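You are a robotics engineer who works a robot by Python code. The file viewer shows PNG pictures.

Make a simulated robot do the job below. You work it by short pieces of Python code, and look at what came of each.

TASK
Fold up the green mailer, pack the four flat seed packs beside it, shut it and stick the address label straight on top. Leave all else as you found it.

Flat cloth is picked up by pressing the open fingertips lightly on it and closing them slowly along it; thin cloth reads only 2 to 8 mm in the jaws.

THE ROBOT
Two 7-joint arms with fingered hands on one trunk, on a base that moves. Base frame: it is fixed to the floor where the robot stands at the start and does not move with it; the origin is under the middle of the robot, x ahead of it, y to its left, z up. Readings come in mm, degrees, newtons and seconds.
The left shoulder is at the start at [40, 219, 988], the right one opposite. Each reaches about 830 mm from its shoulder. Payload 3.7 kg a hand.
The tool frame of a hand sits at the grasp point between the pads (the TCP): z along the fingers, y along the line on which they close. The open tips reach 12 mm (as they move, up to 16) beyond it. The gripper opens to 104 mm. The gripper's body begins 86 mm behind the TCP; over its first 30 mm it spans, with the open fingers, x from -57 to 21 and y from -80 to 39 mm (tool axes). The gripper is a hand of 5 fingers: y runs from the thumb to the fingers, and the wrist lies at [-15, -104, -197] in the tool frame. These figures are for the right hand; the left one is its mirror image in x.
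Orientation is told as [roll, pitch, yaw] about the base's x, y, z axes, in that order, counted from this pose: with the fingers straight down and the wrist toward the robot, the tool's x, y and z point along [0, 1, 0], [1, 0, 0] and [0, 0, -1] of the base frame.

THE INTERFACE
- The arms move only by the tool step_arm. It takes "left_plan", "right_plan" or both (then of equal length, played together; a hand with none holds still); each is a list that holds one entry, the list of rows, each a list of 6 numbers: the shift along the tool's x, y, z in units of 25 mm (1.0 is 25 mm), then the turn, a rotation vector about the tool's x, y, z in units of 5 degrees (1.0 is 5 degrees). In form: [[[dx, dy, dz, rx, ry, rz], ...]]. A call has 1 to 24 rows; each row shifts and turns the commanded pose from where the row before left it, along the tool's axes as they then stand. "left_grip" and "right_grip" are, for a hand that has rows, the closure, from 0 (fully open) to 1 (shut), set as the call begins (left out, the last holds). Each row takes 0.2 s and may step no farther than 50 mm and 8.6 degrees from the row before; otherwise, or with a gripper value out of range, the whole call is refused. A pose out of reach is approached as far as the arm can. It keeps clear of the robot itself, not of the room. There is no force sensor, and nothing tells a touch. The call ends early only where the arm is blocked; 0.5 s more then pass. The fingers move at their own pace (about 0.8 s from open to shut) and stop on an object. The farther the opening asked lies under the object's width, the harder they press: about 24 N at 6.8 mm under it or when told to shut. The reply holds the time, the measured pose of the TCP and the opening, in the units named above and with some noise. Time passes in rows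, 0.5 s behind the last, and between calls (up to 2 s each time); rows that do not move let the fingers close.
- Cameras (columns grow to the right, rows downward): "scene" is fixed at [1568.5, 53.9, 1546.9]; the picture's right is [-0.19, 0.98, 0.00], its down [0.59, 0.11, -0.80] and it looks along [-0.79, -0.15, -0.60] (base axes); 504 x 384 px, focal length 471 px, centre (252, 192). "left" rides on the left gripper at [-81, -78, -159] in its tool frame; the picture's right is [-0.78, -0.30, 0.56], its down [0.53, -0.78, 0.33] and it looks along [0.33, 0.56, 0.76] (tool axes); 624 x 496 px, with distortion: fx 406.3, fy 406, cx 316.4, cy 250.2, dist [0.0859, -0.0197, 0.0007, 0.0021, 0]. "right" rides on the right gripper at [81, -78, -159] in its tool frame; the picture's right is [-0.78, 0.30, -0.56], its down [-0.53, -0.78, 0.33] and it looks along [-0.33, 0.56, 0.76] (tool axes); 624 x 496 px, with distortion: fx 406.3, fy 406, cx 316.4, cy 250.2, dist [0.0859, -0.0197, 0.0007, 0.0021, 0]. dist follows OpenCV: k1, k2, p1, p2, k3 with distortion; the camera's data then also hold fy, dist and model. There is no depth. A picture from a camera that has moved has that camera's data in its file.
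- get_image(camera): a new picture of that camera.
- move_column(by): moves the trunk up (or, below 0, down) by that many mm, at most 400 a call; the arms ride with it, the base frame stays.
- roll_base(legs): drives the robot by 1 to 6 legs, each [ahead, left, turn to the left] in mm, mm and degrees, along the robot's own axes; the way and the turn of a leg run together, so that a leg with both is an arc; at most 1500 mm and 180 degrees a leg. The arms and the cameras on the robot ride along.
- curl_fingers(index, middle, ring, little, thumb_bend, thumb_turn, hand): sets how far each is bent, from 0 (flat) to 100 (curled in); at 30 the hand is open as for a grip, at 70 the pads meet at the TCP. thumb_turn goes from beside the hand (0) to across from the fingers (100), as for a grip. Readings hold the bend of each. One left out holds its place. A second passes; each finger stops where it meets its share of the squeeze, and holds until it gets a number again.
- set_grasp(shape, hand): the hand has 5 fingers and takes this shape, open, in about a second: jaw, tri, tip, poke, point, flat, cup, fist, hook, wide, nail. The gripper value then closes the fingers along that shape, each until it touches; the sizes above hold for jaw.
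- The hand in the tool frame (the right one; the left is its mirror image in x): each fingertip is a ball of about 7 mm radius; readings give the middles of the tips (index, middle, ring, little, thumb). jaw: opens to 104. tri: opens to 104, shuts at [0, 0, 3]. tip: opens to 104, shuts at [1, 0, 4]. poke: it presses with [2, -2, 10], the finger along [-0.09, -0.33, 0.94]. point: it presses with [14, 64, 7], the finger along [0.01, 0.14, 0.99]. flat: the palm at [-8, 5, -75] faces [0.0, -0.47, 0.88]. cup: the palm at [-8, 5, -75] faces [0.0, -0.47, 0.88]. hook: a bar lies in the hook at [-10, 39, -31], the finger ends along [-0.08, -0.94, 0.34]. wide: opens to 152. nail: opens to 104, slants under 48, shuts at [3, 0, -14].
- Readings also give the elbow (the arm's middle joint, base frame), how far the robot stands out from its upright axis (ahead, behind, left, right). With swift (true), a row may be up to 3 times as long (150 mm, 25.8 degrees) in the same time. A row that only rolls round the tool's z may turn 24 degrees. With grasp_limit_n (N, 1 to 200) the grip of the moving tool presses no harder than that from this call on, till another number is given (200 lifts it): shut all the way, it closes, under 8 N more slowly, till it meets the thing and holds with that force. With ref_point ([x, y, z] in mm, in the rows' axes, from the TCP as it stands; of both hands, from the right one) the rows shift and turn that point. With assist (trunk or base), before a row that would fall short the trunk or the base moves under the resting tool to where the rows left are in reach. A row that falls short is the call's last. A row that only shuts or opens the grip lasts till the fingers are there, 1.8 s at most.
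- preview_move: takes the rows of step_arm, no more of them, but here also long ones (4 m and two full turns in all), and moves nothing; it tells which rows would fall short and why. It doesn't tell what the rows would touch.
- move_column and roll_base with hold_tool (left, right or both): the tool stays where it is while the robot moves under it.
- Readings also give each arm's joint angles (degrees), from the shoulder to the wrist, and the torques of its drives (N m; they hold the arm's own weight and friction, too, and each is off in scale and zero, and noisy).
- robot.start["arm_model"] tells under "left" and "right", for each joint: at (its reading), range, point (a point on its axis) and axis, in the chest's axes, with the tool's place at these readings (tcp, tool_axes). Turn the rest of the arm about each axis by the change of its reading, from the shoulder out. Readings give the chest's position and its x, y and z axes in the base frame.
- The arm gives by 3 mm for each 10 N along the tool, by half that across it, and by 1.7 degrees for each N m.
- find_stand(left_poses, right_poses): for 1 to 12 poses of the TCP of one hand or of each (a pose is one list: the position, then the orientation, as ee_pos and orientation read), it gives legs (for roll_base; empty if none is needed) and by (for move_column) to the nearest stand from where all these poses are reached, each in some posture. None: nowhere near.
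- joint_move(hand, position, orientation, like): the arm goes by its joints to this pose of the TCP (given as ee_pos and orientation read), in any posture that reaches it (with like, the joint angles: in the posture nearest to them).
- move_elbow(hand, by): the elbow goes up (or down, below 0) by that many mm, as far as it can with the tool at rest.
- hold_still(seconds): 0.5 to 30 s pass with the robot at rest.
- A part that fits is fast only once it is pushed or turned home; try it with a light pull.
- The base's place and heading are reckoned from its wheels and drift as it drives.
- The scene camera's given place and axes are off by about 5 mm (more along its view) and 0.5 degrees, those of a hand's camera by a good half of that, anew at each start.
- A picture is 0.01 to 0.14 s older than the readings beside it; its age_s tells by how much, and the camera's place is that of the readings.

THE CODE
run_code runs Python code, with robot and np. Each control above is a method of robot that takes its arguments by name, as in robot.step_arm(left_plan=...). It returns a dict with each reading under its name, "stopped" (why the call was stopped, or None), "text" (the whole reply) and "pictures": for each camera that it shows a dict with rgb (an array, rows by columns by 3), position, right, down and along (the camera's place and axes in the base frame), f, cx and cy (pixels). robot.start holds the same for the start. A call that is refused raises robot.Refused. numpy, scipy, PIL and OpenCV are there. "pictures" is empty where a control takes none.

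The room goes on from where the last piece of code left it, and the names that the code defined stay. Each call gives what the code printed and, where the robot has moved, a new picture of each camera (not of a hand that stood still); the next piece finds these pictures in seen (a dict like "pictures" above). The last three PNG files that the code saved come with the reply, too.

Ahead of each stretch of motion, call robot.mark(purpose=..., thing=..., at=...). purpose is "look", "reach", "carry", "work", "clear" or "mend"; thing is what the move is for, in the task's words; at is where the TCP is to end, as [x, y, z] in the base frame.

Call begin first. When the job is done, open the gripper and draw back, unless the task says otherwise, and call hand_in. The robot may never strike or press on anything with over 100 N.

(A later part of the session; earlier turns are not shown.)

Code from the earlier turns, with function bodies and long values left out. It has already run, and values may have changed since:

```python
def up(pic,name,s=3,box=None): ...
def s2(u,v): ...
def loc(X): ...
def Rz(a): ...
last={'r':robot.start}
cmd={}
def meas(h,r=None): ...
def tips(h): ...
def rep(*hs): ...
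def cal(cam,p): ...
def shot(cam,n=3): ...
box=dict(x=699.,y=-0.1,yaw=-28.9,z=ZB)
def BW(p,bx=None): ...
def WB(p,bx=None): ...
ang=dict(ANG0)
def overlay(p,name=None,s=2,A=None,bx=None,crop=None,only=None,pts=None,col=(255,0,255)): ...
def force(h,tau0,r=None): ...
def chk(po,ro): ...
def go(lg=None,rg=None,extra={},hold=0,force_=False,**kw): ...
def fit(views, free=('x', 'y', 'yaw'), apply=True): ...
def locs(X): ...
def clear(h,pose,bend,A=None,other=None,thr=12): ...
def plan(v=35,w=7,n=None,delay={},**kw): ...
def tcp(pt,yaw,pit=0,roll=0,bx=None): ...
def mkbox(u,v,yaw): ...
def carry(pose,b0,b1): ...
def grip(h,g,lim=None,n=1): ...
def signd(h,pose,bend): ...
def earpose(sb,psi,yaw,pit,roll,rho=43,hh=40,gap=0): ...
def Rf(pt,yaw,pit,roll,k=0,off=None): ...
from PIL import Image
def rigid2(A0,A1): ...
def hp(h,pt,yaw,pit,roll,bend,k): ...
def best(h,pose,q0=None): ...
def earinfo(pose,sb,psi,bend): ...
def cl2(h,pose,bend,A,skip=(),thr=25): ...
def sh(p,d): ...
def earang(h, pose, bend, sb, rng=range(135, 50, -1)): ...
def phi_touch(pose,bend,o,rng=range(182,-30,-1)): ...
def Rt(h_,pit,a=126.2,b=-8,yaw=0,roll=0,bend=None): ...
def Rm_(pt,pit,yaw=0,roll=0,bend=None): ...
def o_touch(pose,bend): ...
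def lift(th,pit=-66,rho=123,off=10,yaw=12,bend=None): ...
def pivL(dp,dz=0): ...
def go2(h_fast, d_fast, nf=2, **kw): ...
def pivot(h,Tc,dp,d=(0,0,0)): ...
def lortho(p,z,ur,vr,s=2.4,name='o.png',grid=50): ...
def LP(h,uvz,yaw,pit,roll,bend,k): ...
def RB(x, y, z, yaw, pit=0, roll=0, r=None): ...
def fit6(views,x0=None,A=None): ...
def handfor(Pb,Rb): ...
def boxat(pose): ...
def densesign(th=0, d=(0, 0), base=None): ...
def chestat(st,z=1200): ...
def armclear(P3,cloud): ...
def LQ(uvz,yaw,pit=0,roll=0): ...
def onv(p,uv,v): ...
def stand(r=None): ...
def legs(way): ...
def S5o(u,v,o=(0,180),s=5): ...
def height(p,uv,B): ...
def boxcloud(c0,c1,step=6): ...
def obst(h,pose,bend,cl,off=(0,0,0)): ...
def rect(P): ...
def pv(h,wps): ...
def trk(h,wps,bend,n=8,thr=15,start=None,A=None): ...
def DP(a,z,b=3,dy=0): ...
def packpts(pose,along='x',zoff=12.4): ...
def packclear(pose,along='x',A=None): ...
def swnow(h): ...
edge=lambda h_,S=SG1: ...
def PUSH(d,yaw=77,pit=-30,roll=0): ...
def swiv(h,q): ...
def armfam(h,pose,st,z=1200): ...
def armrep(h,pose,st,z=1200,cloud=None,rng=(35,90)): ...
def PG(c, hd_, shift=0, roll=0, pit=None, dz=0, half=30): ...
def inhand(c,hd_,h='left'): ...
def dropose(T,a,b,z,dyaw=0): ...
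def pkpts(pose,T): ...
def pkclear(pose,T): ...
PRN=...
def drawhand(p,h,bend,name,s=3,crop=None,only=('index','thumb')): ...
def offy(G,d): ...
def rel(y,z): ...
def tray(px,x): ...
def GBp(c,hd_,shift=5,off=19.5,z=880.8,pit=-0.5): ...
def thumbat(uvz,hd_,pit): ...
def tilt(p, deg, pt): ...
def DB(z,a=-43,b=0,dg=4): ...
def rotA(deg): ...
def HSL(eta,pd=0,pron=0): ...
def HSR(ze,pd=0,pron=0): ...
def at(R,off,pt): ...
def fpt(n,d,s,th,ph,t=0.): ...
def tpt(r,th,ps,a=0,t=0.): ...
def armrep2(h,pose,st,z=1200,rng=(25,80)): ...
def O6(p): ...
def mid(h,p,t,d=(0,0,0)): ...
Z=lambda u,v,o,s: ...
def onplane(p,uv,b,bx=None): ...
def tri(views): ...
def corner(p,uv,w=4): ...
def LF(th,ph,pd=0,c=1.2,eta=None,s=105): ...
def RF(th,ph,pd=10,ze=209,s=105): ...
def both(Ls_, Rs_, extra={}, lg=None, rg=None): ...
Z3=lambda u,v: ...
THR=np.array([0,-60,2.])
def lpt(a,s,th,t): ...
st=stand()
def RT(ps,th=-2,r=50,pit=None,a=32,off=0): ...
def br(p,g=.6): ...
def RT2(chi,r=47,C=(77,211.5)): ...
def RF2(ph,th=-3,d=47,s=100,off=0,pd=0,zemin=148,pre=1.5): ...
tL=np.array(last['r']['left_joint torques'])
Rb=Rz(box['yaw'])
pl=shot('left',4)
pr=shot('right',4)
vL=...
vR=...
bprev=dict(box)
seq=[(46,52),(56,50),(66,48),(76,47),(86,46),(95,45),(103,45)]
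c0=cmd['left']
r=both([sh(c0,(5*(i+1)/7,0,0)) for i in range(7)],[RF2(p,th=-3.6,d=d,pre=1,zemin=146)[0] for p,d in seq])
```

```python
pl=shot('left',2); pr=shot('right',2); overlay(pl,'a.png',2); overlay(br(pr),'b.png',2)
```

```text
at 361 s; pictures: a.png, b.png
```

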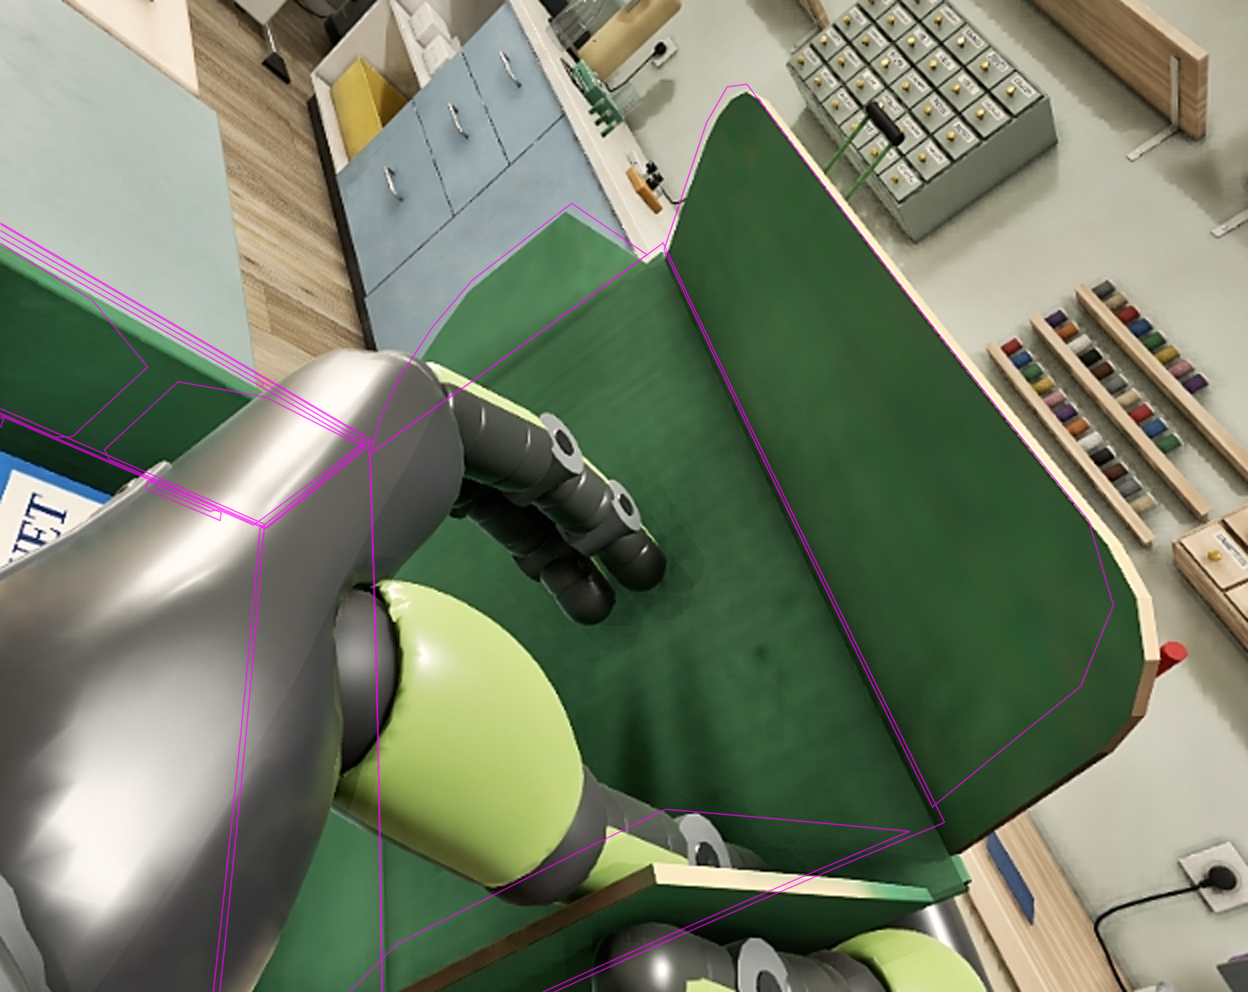

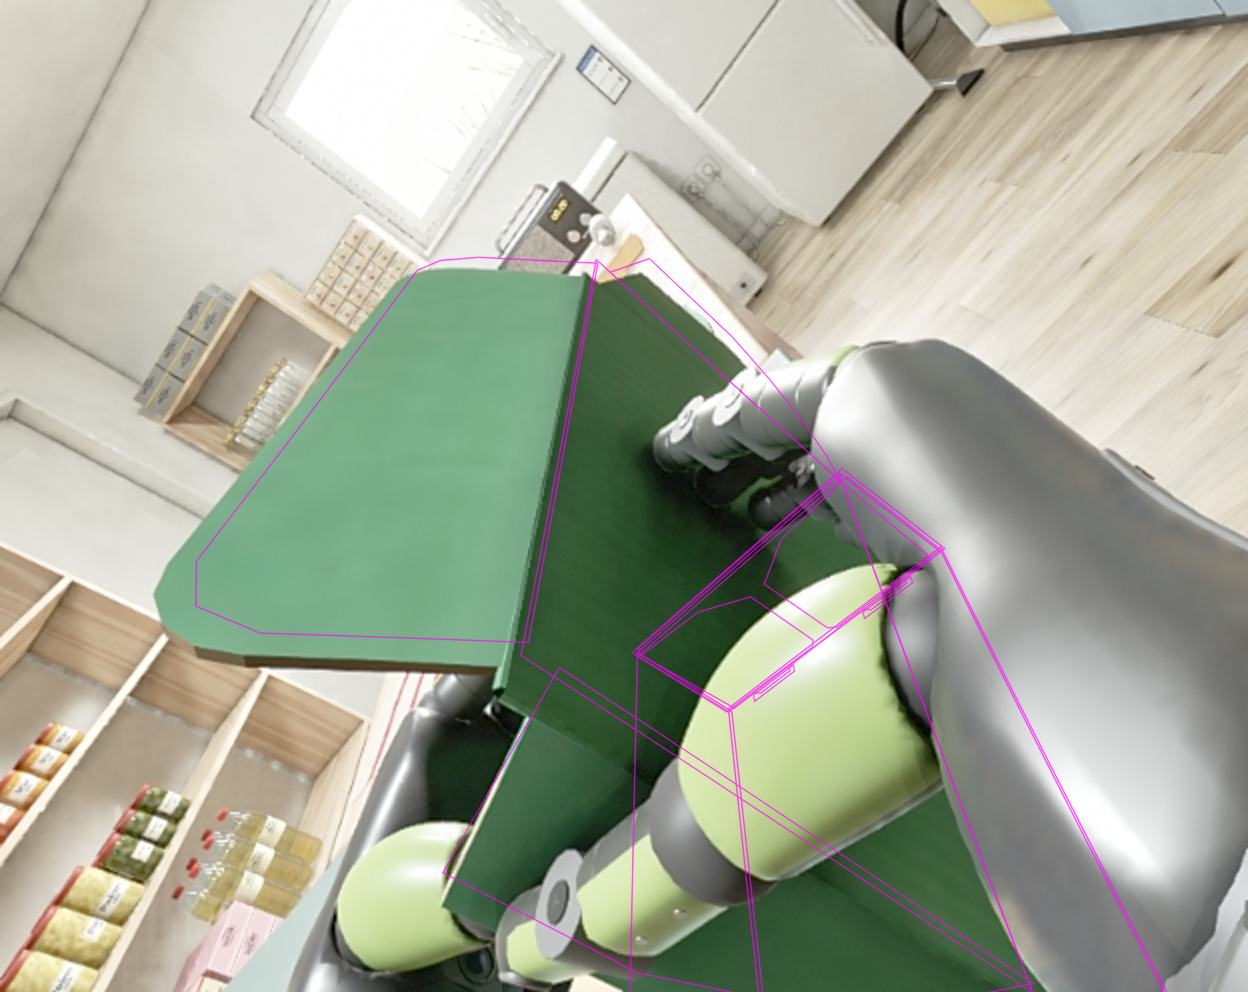

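```python
vL=[('d',-163,259,s2(565,211)),('d',-104.3,280,s2(646,263)),('lid',-104.3,287,s2(661,253)),('lid',104.3,287,s2(970,886)),('d',104.3,280,s2(928,895)),('d',163,259,s2(655,874))]
vR=[('d',163,259,s2(443,905)),('d',104.3,280,s2(528,718)),('lid',104.3,287,s2(497,690)),('lid',-104.3,287,s2(587,274)),('d',-163,259,s2(640,275))]
bprev=dict(box); b2,A2=fit([(pl,vL),(pr,vR)],('x','y','yaw','lid','dF'),apply=True)
print(WB(BW((0,0,0)),bprev),WB(tips('left'))[[0,4]],WB(tips('right'))[[0,1,4]],WB(cmd['right'][0]+cmd['right'][1]@THR),fpt('F',59,100,ang['lid'],ang['dF']))
print(locs(BW([(118,75,0),(118,-75,0),(-118,-75,0),(-118,75,0)])))
```

```text
res [ 1.6  0.6  0.3 -0.7  0.9 -2.1 -0.6 -4.7  2.4 -2.   1.7 -2.1  1.3  6.   4.8  6.4  2.1 10.1 -0.5  1.7  2.   0.3]
{'x': 1106.5, 'y': -614.6, 'yaw': -130.8, 'lid': -1.4, 'dF': 94.2} local [ 654.5 -340.4] -102.0
[10.9  0.7  0. ] [[ 13.   60.1 176. ]
 [ 90.2  68.  171.6]] [[ -5.1  87.2 176.3]
 [ -7.1  85.5 159.1]
 [101.7  33.4 171. ]] [ 93.1  32.1 171. ] [100.   17.1 169.7]
[[ 703.3 -471.5  863.3]
 [ 556.6 -440.3  863.3]
 [ 605.6 -209.4  863.3]
 [ 752.4 -240.6  863.3]]
at 361 s; pictures: none, as the robot has not moved
```

```python
P_,R_=meas('left')
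print('DIP',tray((625,503),-15),'PIP',tray((562,443),-18),'tip',tray((637,562),-6.4))
CL=np.array([-6.4,29.5,-17.]); IL=np.array([-6.4,24.2,3.4]); THL=np.array([-0.1,-57.4,2.0]); ROFF=np.array([-4,0,0.])
ang.update(lid=-2.5)
def LN(ph,th=-2.5,c=0,pd=0,eta=None,s=104,emax=21):
    E=fpt('N',59,s,th,ph,-1.2)+[c,0,0]
    if eta is None:
        bl=lpt(-60,s-6,th,8.8)[1]
        eta=min(np.arange(-25,emax+.1,.25),key=lambda e:abs(WB(at(HSL(e),CL,E)[0]+HSL(e)@THL)[1]-bl))
    return at(HSL(eta,pd),CL,E),eta
print([(p,LN(p)[1]) for p in (0,20,50,70,90)])
L0=LN(0,c=-3)[0]; print(WB(L0[0]+L0[1]@IL),WB(L0[0]+L0[1]@THL),armrep2('left',L0,st),armrep2('left',sh(L0,(-25,0,0)),st))
def RF3(ph,th=-2.5,**k): return sh(RF2(ph,th=th,**{'d':46,'pre':0,'zemin':146,**k})[0],ROFF)
bL=[57,57,3,3,32,100]
c0=cmd['left']; wl=[sh(c0,(-12,-12,0)),(mid('left',L0,.55)[0]+Rz(box['yaw'])@[0,-22,0],mid('left',L0,.55)[1]),sh(L0,(-23,-30,0)),sh(L0,(-22,-4,0)),sh(L0,(-8,-1,0)),L0]
wr=[RF3(85),RF3(70),RF3(55,off=1)]
po,ro=plan(left=wl,right=wr,v={'left':24,'right':10},w=7,delay={'left':3}); print(chk(po,ro))
A={**ang,'dF':55}
for p,q in zip(po['left'],po['right']): print(WB(p[0]+p[1]@IL).round(),clear('left',p,bL,A,thr=10),obst('left',p,bL,PRN),WB(q[0]+q[1]@THR).round())
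```

```text
DIP [-15.   27.1 -10.4] PIP [-18.   30.3 -37.2] tip [-6.4 19.6  2.9]
[(0, np.float64(-19.0)), (20, np.float64(-6.0)), (50, np.float64(11.0)), (70, np.float64(18.75)), (90, np.float64(21.0))]
[-154.6   96.8  172.1] [-77.9  68.9 165.8] (43, 33, [49, 20, -24, 48, 120, -59, 2]) (31, 28, [56, 15, -21, 32, 117, -65, -3])
(15, ['every row is in reach'])
[ 16.  62. 175.] ['thumb2~lid -1', 'thumb2~dF 1'] ('wrist', 218) [ 95.  32. 171.]
[ 16.  62. 175.] ['thumb2~lid -1', 'thumb2~dF 1'] ('wrist', 218) [ 98.  32. 171.]
[ 16.  62. 175.] ['thumb2~lid -1', 'thumb2~dF 1'] ('wrist', 218) [101.  32. 171.]
[  8.  54. 175.] ['thumb2~lid 7'] ('wrist', 208) [103.  32. 171.]
[ -9.  45. 175.] [] ('wrist', 178) [106.  32. 170.]
[-31.  48. 174.] [] ('wrist', 145) [109.  32. 170.]
[-56.  55. 174.] [] ('wrist', 113) [112.  33. 170.]
[-80.  59. 173.] ['middle3~lid 7'] ('wrist', 85) [115.  33. 170.]
[-105.   59.  173.] ['middle3~lid 8', 'middle3~dN 8'] ('wrist', 61) [118.  35. 170.]
[-131.   57.  173.] ['middle3~dN 10'] ('wrist', 43) [122.  36. 170.]
[-155.   57.  172.] ['middle3~dN 10'] ('wrist', 27) [125.  38. 170.]
[-173.   63.  172.] ['middle3~dN 6'] ('wrist', 25) [128.  40. 170.]
[-180.   81.  172.] ['index3~dN 7'] ('wrist', 36) [131.  42. 170.]
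[-166.   95.  172.] ['thumb2~lid 1', 'index3~dN 6'] ('wrist', 43) [134.  45. 170.]
[-155.   97.  172.] ['thumb2~lid -0', 'index2~dN -2'] ('wrist', 44) [135.  46. 170.]
at 363 s; pictures: scene
```

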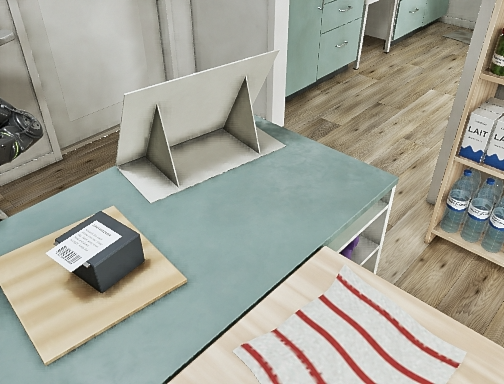

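```python
CL=np.array([-6.4,23.5,-12.]); L0=LN(0,c=-2)[0]; print(LN(0)[1],WB(L0[0]+L0[1]@IL))
m=mid('left',L0,.55); wl=[sh(c0,(-12,-12,0)),(m[0]+Rz(box['yaw'])@[0,-24,0],m[1]),sh(L0,(-20,-36,0))]
robot.mark(purpose='reach',thing='far dust flap of the mailer lid',at=[float(x) for x in L0[0]])
go(left=wl,right=[RF3(85),RF3(70),RF3(56,off=1)],v={'left':26,'right':10},w=7,delay={'left':4})
ang.update(dF=52); rep(); print(WB(tips('left'))[[0,1,4]],WB(tips('right'))[[0,1,4]],last['r']['left_fingertips'])
pl=shot('left',3); pr=shot('right',3); overlay(pl,'a.png',2); overlay(br(pr),'b.png',2)
```

```text
-17.0 [-161.5   94.2  172.1]
left P [1247.8 -526.  1029.6] err [ 1.  -0.7  0.6] [ 0.2 -0.3 -0.2] gap 73.0 bend [57.0, 57.0, 3.0, 3.0, 25.0, 99.0] 
   q [77.5, 30.9, -108.5, 38.7, 29.5, 58.1, 150.8] elbow [837.4, -580.7, 1132.3]
right P [1107.  -721.4 1034.1] err [-0.1 -0.9  1.2] [-0.2  0.2 -0.3] gap 97.3 bend [31.0, 30.0, 30.0, 30.0, 33.0, 97.0] 
   q [62.0, 32.9, -99.4, 123.2, 141.9, 54.4, 8.0] elbow [1294.8, -1166.0, 1063.8]
t 367.6 chest [838.7, -1059.0, 1197.3] base [837.5, -1062.5, 40.5]
[[-181.5   59.4  172.9]
 [-180.6   59.9  154.5]
 [ -98.2   29.9  169.8]] [[ 25.8  89.  176.4]
 [ 24.   88.  159. ]
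 [135.9  45.4 171. ]] [[-6.4, 24.2, 3.4], [12.0, 23.4, 4.1], [32.5, 95.4, -20.5], [51.8, 74.1, -33.8], [-3.9, -64.1, -0.2]]
at 369 s; pictures: scene, right, left, a.png, b.png
```

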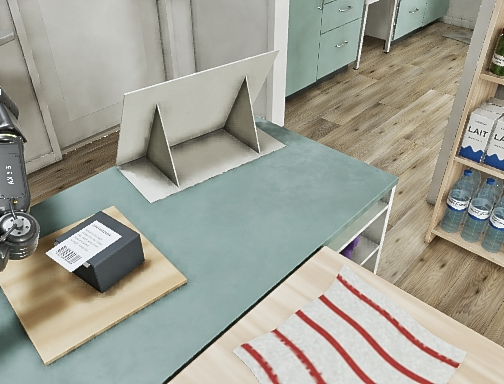

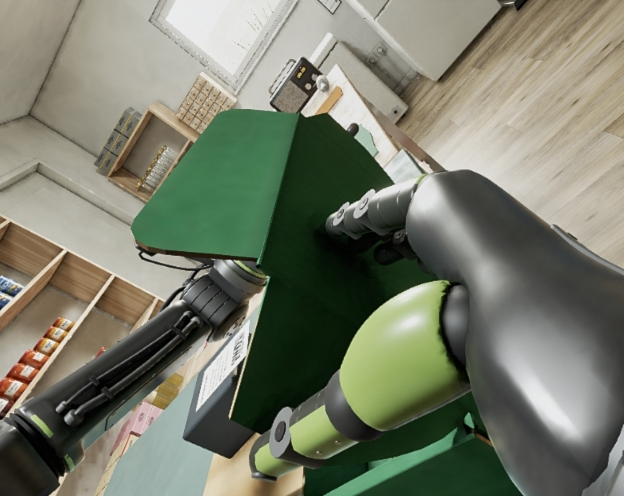

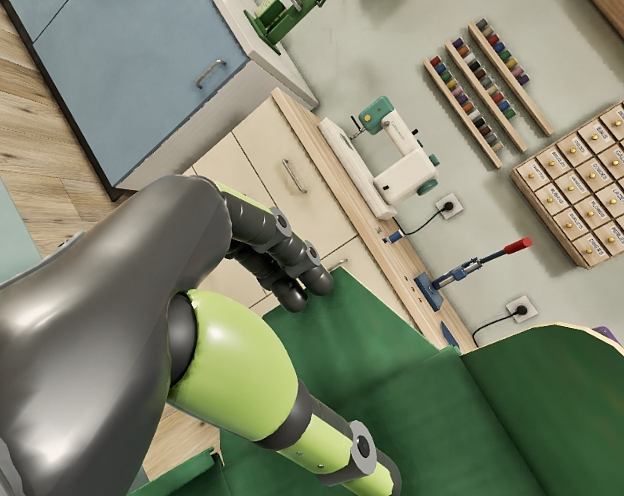

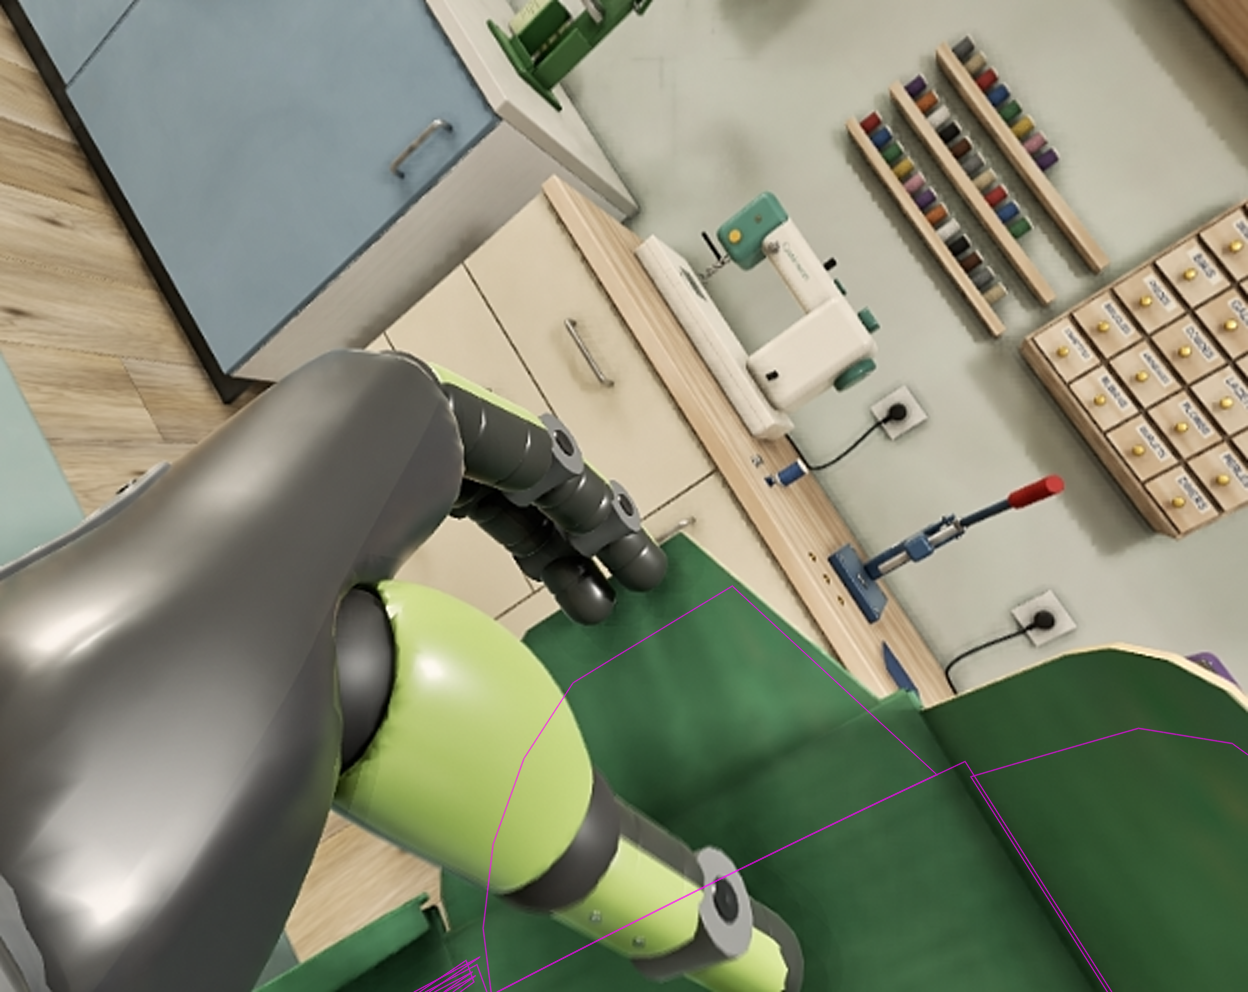

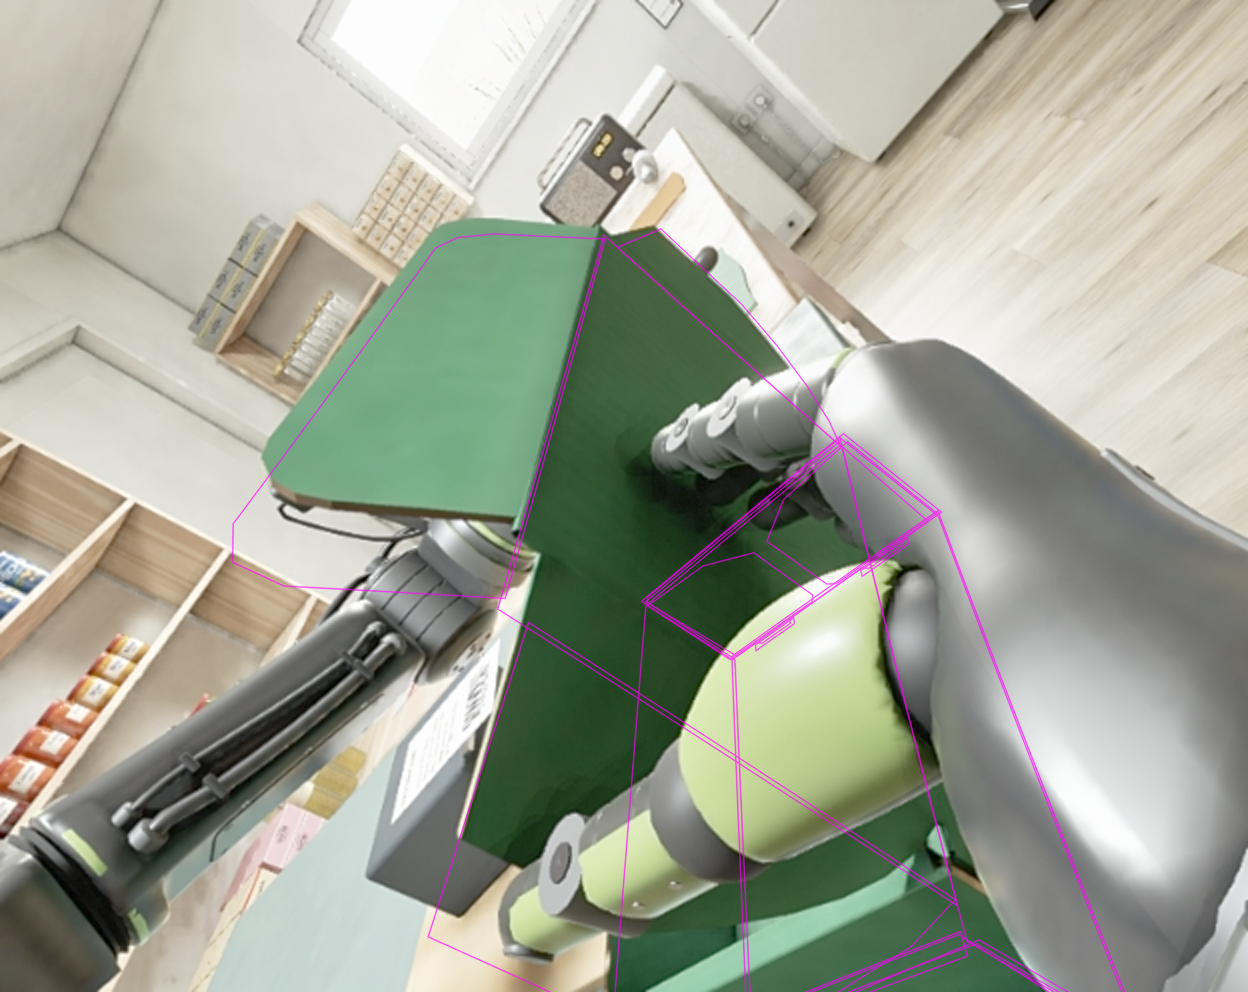

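```python
vL=[('d',-163,259,s2(683,532)),('d',-163,206,s2(525,633)),('d',-104.3,280,s2(882,699)),('lid',-104.3,287,s2(905,691)),('d',-104.3,144,s2(445,932)),('o',-184.3,74.5,s2(427,895))]
vR=[('d',163,259,s2(460,838)),('d',104.3,280,s2(540,554)),('lid',104.3,287,s2(514,533)),('lid',-104.3,287,s2(602,227)),('d',-163,259,s2(657,227)),('o',184.3,74.5,s2(932,830))]
bprev=dict(box); b2,A2=fit([(pl,vL),(pr,vR)],('x','y','yaw','lid','dF'),apply=True)
print(WB(BW((0,0,0)),bprev),WB(tips('left'))[[0,4]],WB(tips('right'))[[0,1,4]],fpt('F',59,100,ang['lid'],ang['dF']))
print(locs(BW([(118,75,0),(118,-75,0),(-118,-75,0),(-118,75,0)])))
L0=LN(0,th=ang['lid'])[0]; print(loc(L0[0]),armrep2('left',L0,st,rng=(10,110)),armrep2('left',sh(L0,(-20,-5,0)),st,rng=(10,110)),pv('left',[sh(L0,(-22,-36,0)),sh(L0,(-20,-3,0)),L0]))
ps=[robot.get_image(camera='left')['pictures']['left']['rgb'][380:496,280:420] for _ in range(6)]; Image.fromarray(np.hstack(ps)).resize((1680,232)).save('a.png')
```

```text
res [ 0.9 -2.1  1.7 -2.9 -0.3 -1.7  1.8 -4.8 -1.4  0.3 -0.2 -0.7 -0.9  0.3  2.4  2.1  2.8  3.6 -0.1  0.1 -1.3  1.   4.5 21.1]
{'x': 1112.5, 'y': -596.1, 'yaw': -129.2, 'lid': -4.2, 'dF': 51.5} local [ 650.8 -321.3] -100.4
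[-18.   -7.6   0. ] [[-161.6   71.4  172.9]
 [ -79.2   39.6  169.8]] [[ 46.3  95.3 176.4]
 [ 44.5  94.4 159. ]
 [155.2  48.8 171. ]] [141.   34.8 171.4]
[[ 703.2 -450.9  863.3]
 [ 555.7 -423.7  863.3]
 [ 598.5 -191.7  863.3]
 [ 746.  -218.9  863.3]]
[ 761.2 -202.  1028.8] (40, 28, [51, 17, -19, 42, 116, -60, 0]) (25, 14, [58, 12, -7, 26, 105, -67, -4]) (4, ['every row is in reach'])
at 372 s; pictures: scene, a.png
```

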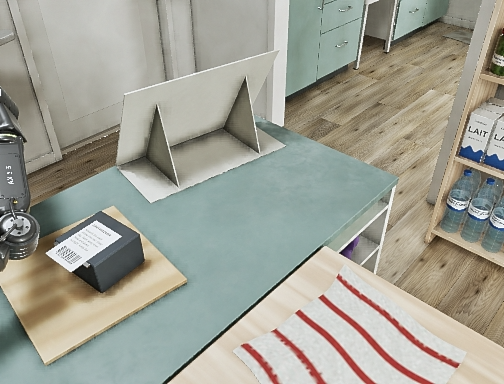

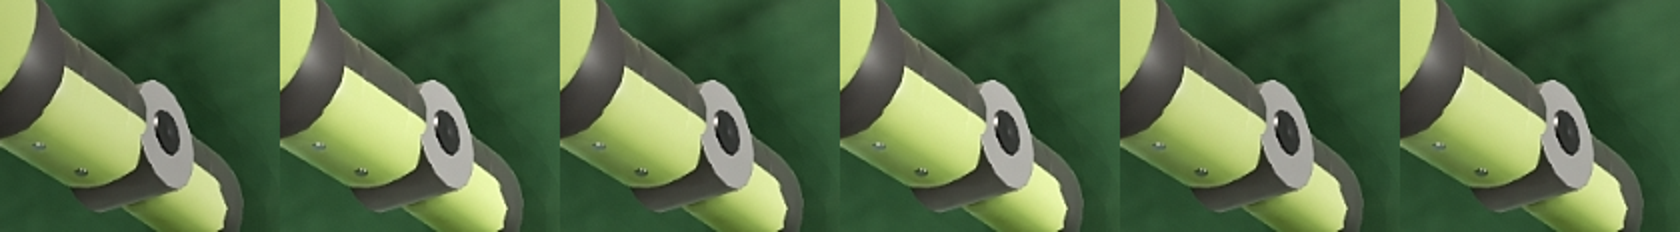

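```python
ang.update(lid=-3.5); th0=-3.5
L0=LN(0,th=th0,c=-2)[0]
robot.mark(purpose='reach',thing='far dust flap of the mailer lid',at=[float(x) for x in L0[0]])
go(left=[sh(L0,(-19,-30,0)),sh(L0,(-19,-6,0)),sh(L0,(-10,0,0)),L0],right=[RF3(50,th=th0,off=1,d=45)],v={'left':12,'right':6},w=7)
rep(); print(WB(tips('left'))[[0,1,4]],WB(tips('right'))[[0,1,4]],last['r']['left_fingertips'][4])
pl=shot('left',2); pr=shot('right',2); overlay(pl,'a.png',3,crop=(200,170,560,496)); overlay(br(pr),'b.png',2)
```

```text
left P [1265.9 -542.8 1030.3] err [-1.1 -0.4  1.4] [-0.  -0.1  0. ] gap 73.0 bend [57.0, 57.0, 3.0, 3.0, 16.0, 98.0] 
   q [77.5, 31.0, -106.4, 44.2, 30.1, 51.2, 148.6] elbow [838.5, -577.9, 1134.6]
right P [1117.  -706.6 1034.1] err [-1. -1.  1.] [-0.  -0.  -0.3] gap 97.3 bend [31.0, 30.0, 30.0, 30.0, 33.0, 97.0] 
   q [64.7, 33.5, -99.2, 118.6, 140.7, 45.9, 13.0] elbow [1299.8, -1159.7, 1076.0]
t 374.1 chest [838.2, -1059.0, 1196.8] base [837.5, -1062.5, 40.5]
[[-160.5   95.3  173.4]
 [-159.5   95.8  155. ]
 [ -77.    66.2  170.8]] [[ 27.3  89.8 176.7]
 [ 25.4  88.7 159.3]
 [139.2  51.1 170.7]] [-3.9, -64.1, -0.2]
at 375 s; pictures: scene, right, left, a.png, b.png
```

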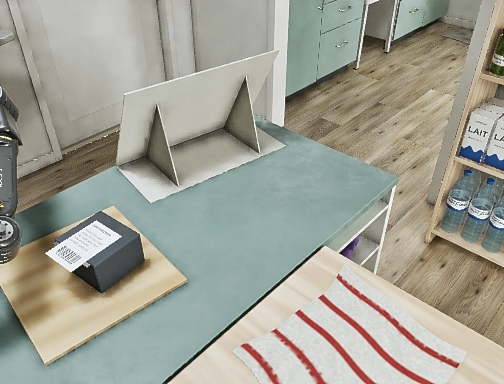

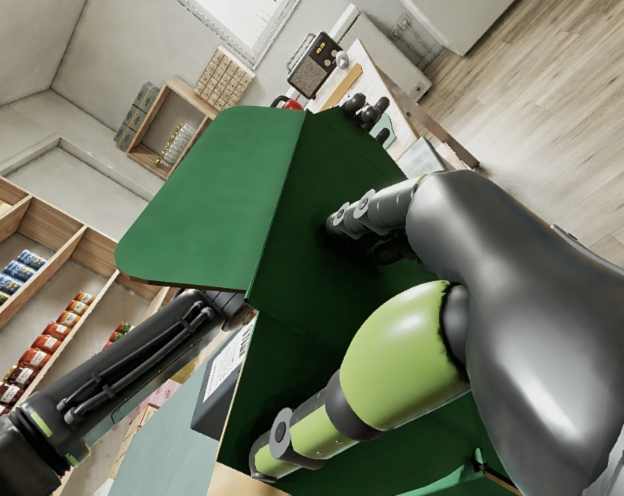

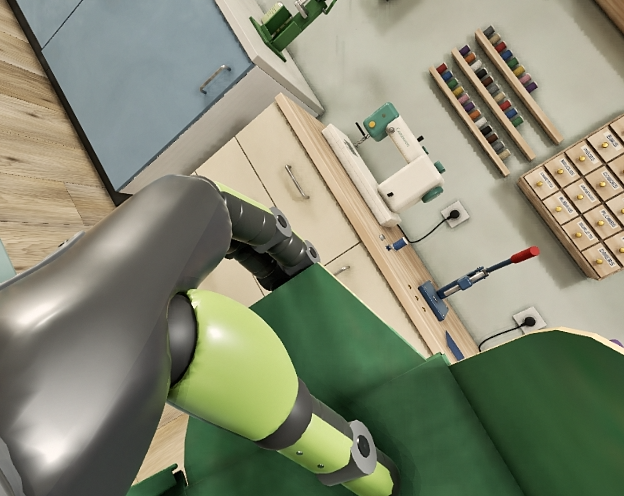

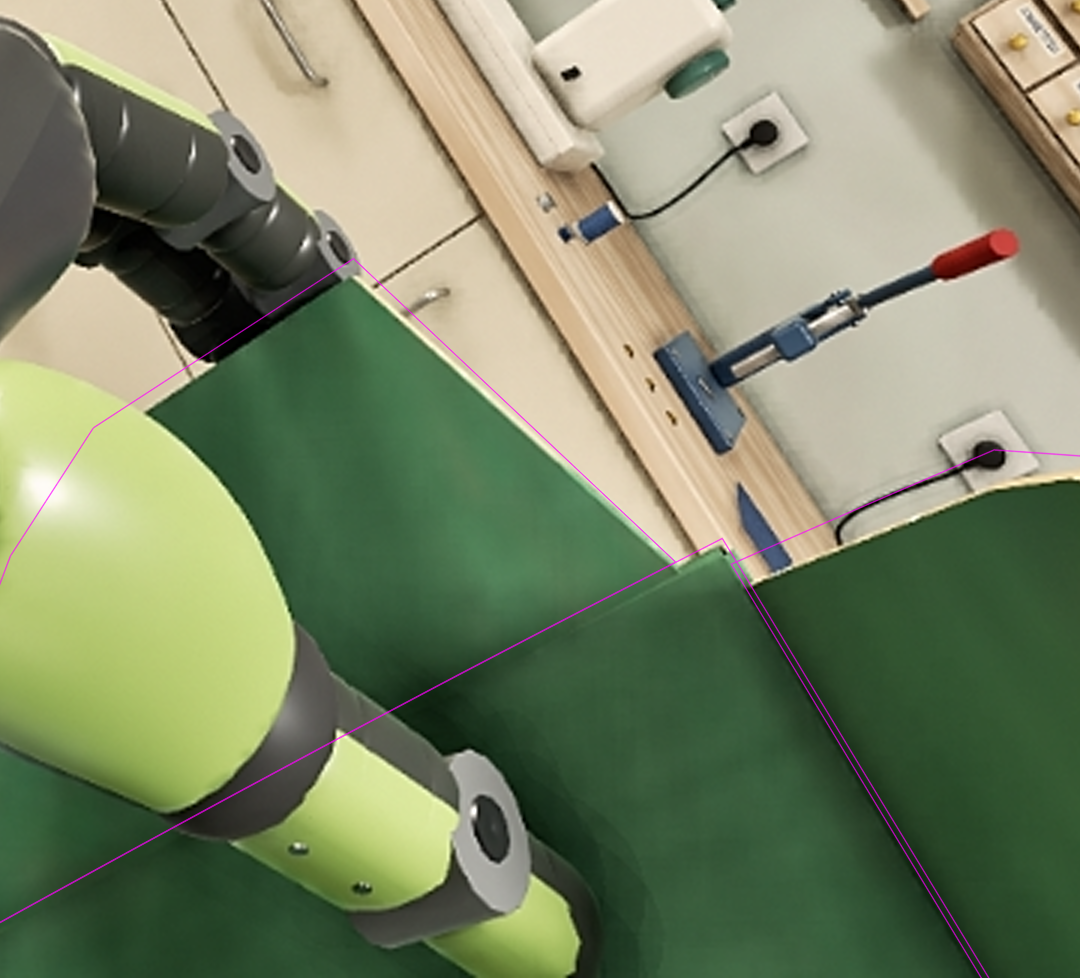

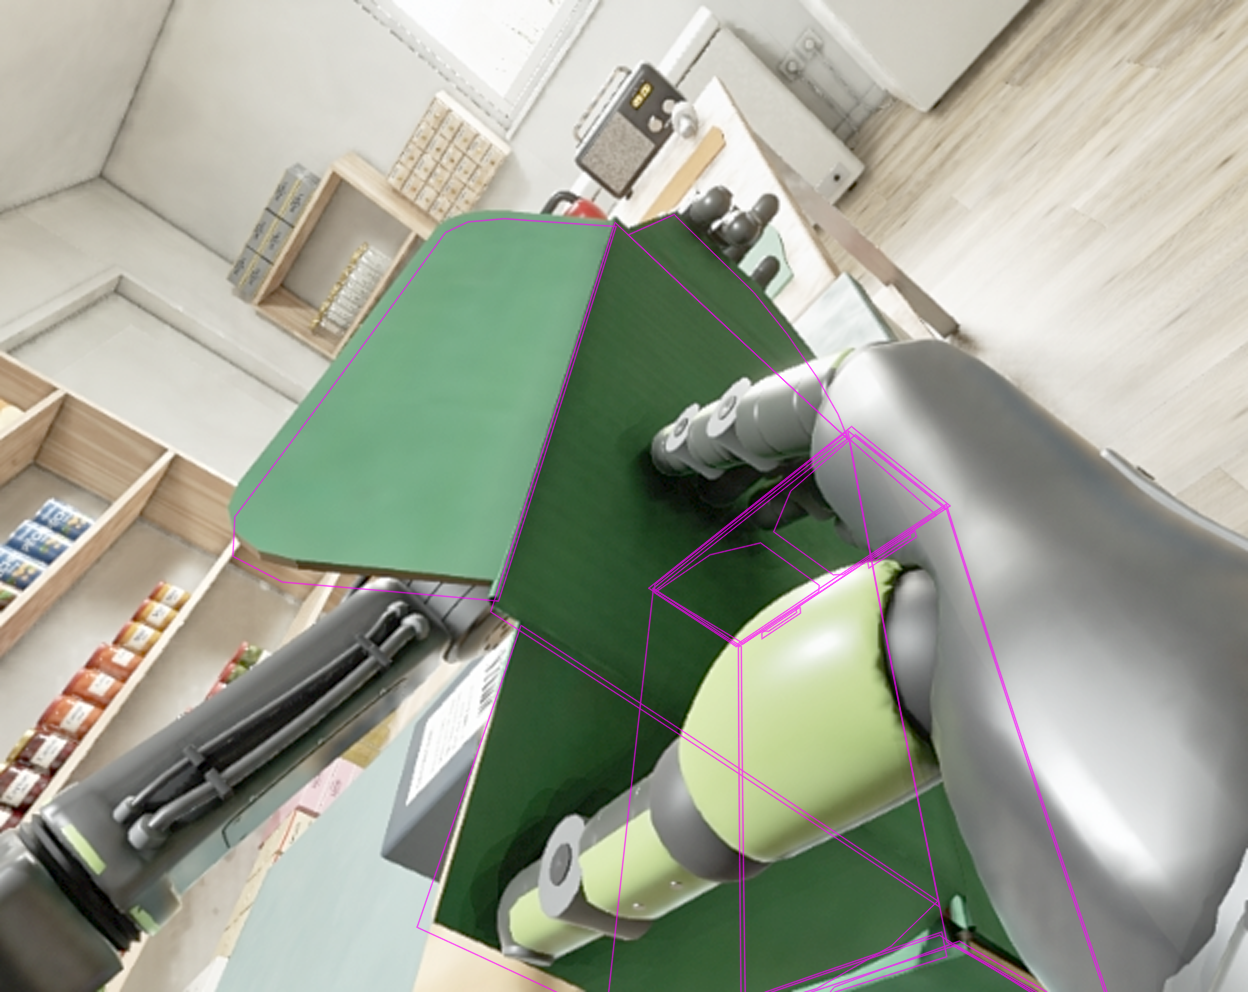

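```python
THL=np.array([-3.9,-64.1,-0.2])
seqL=[(2,1),(8,2),(16,3),(25,3),(34,4),(43,4),(52,4),(61,4),(70,3),(79,2),(87,1),(94,0)]
seqR=[50,50,51,52,53,54,57,65,74,83,92,100]
robot.mark(purpose='work',thing='dust flaps of the mailer lid',at=[float(x) for x in LN(94,th=th0)[0][0]])
print([LN(p,th=th0)[1] for p,c in seqL])
tL=np.array(last['r']['left_joint torques'])
r=both([LN(p,th=th0,c=c)[0] for p,c in seqL],[RF3(p,th=th0,d=44,pre=0.5) for p in seqR]); ang.update(dF=94,dN=94)
rep(); print(WB(tips('left'))[[0,1,4]],WB(tips('right'))[[0,1,4]],last['r']['left_fingertips'],last['r']['right_fingertips'][4])
pl=shot('left',1); pr=shot('right',1); overlay(pl,'a.png',2); overlay(br(pr),'b.png',2)
```

```text
[np.float64(-13.0), np.float64(-9.0), np.float64(-3.75), np.float64(1.75), np.float64(7.25), np.float64(12.25), np.float64(16.75), np.float64(20.5), np.float64(21.0), np.float64(21.0), np.float64(21.0), np.float64(21.0)]
left P [1195.4 -557.2 1033.4] err [-1.6 -0.2  0.8] [ 0.1 -0.3 -0.4] gap 81.9 bend [56.0, 57.0, 3.0, 3.0, 0.0, 100.0] 
   q [18.1, 28.7, -17.8, 103.0, 30.7, -19.5, 93.1] elbow [709.9, -688.7, 938.9]
right P [1130.1 -676.5 1034.9] err [-0.4 -1.4  0.7] [ 0.4 -0.1  0.3] gap 99.6 bend [31.0, 30.0, 30.0, 30.0, 32.0, 97.0] 
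   q [63.9, 27.0, -97.4, 114.0, 144.9, 54.4, 9.2] elbow [1288.6, -1128.6, 1067.8]
t 380.0 chest [837.4, -1059.7, 1197.4] base [837.5, -1062.5, 40.5]
[[-106.7   34.3  178.3]
 [-105.9   35.2  158.2]
 [ -13.6   58.6  169.7]] [[ -1.6  88.2 177.7]
 [ -3.7  87.3 160.3]
 [102.3  36.9 170.8]] [[-8.1, 24.5, 3.6], [12.0, 23.4, 4.1], [32.5, 95.4, -20.5], [51.8, 74.1, -33.8], [0.1, -71.2, -6.5]] [-0.6, -58.1, 1.4]
at 380 s; pictures: scene, right, left, a.png, b.png
```

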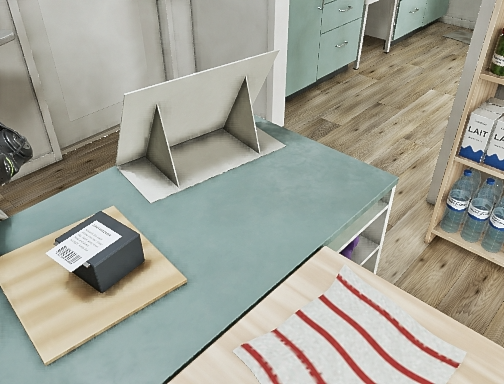

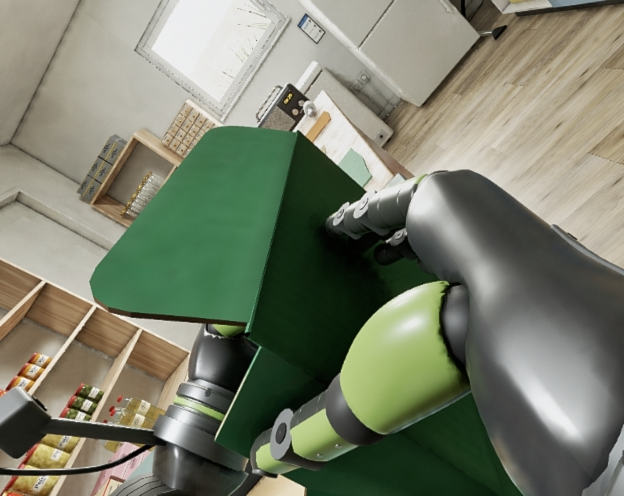

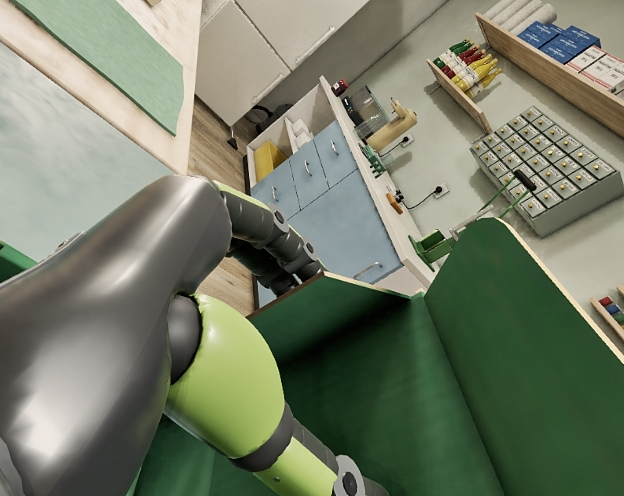

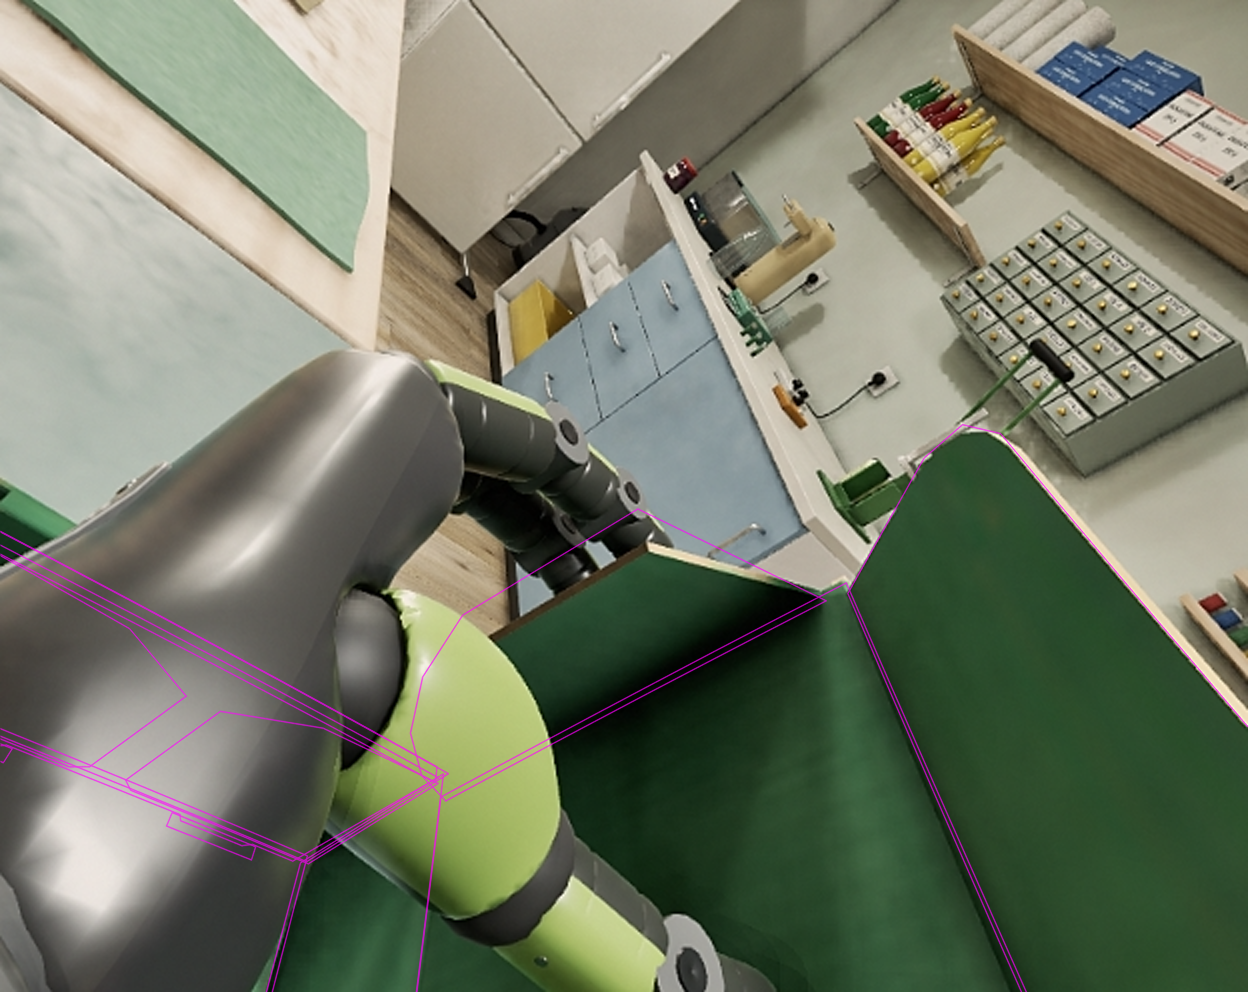

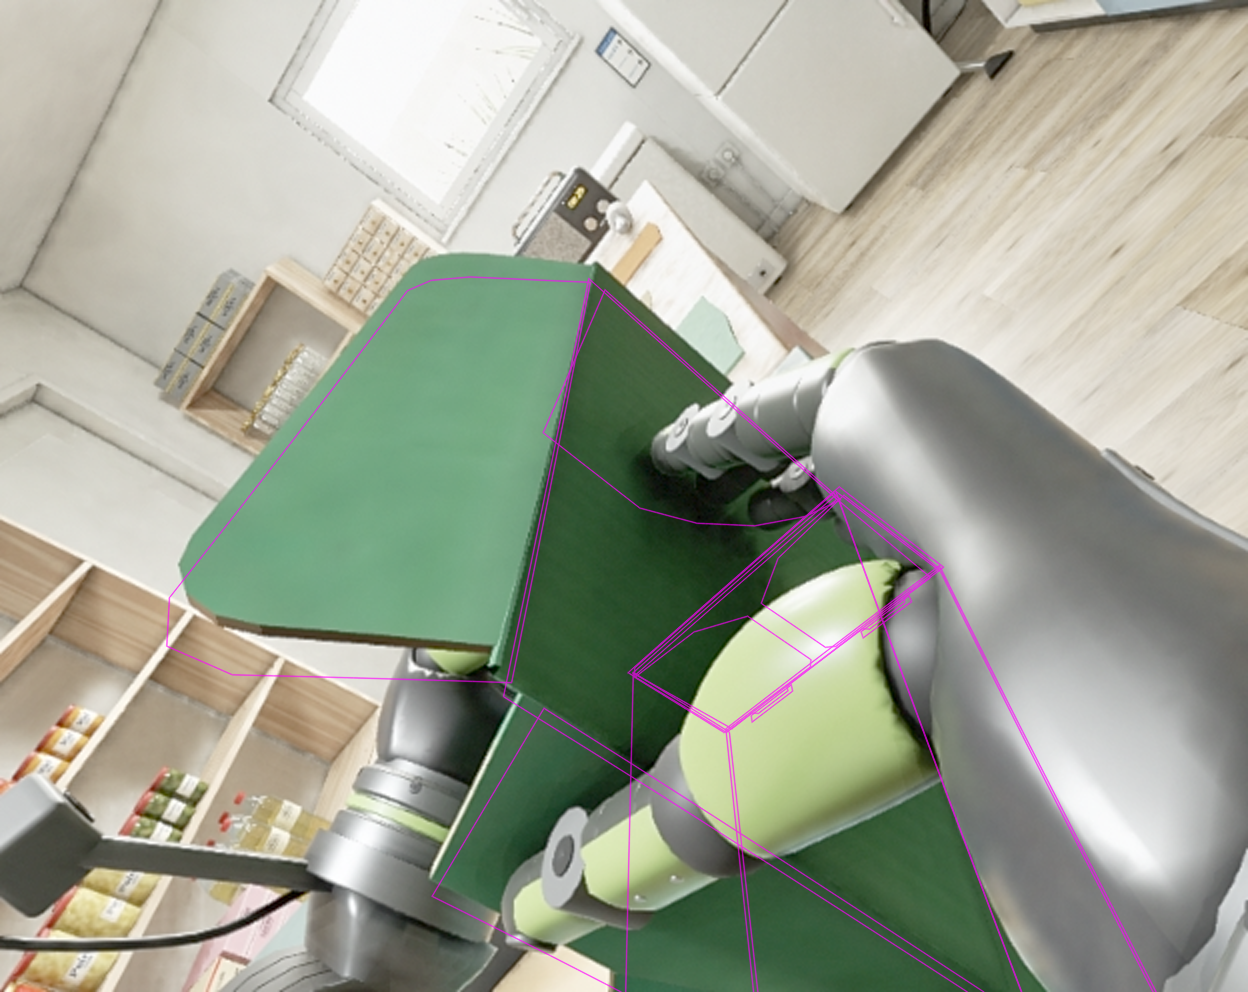

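```python
vL=[('d',-163,259,s2(650,546)),('d',-104.3,280,s2(826,596)),('lid',-104.3,287,s2(845,583)),('tuck',-99,287,s2(848,594))]
vR=[('d',163,259,s2(432,877)),('d',104.3,280,s2(519,695)),('lid',104.3,287,s2(493,668)),('lid',-104.3,287,s2(597,263))]
bprev=dict(box); b2,A2=fit([(pl,vL),(pr,vR)],('x','y','yaw','dF','dN'),apply=False); b3,A3=fit([(pl,vL),(pr,vR)],('x','y','yaw','lid','dF','dN'),apply=False)
print(WB(BW((0,0,0),b2),bprev))
b4,A4=fit([(pr,vR)],('x','y','yaw','dF'),apply=False)
overlay(pl,'a.png',2,A=A2,bx=b2); overlay(br(pr),'b.png',2,A=A2,bx=b2)
```

```text
res [ 3.8 -0.6 -0.4 -4.4  1.5 -3.7  2.6 -2.8  0.6  0.2  4.2  1.8  0.9  5.1  0.8 -1.1]
{'x': 1119.2, 'y': -587.0, 'yaw': -132.0, 'dF': 91.4, 'dN': 109.8} local [ 652.3 -310.1] -103.2
res [ 3.4 -0.6 -0.3 -4.5  1.5 -3.9  2.7 -3.   1.2  0.3  3.9  1.7  0.5  5.1  0.8 -1.2]
{'x': 1119.8, 'y': -587.3, 'yaw': -132.1, 'lid': -3.2, 'dF': 91.3, 'dN': 109.7} local [ 653.  -310.1] -103.3
[-11.3  -0.6   0. ]
res [-1.2 -0.3  2.3 -1.5 -0.7  2.  -0.5 -0.3]
{'x': 1119.6, 'y': -583.6, 'yaw': -132.0, 'dF': 89.7} local [ 651. -307.] -103.2
at 380 s; pictures: a.png, b.png
```

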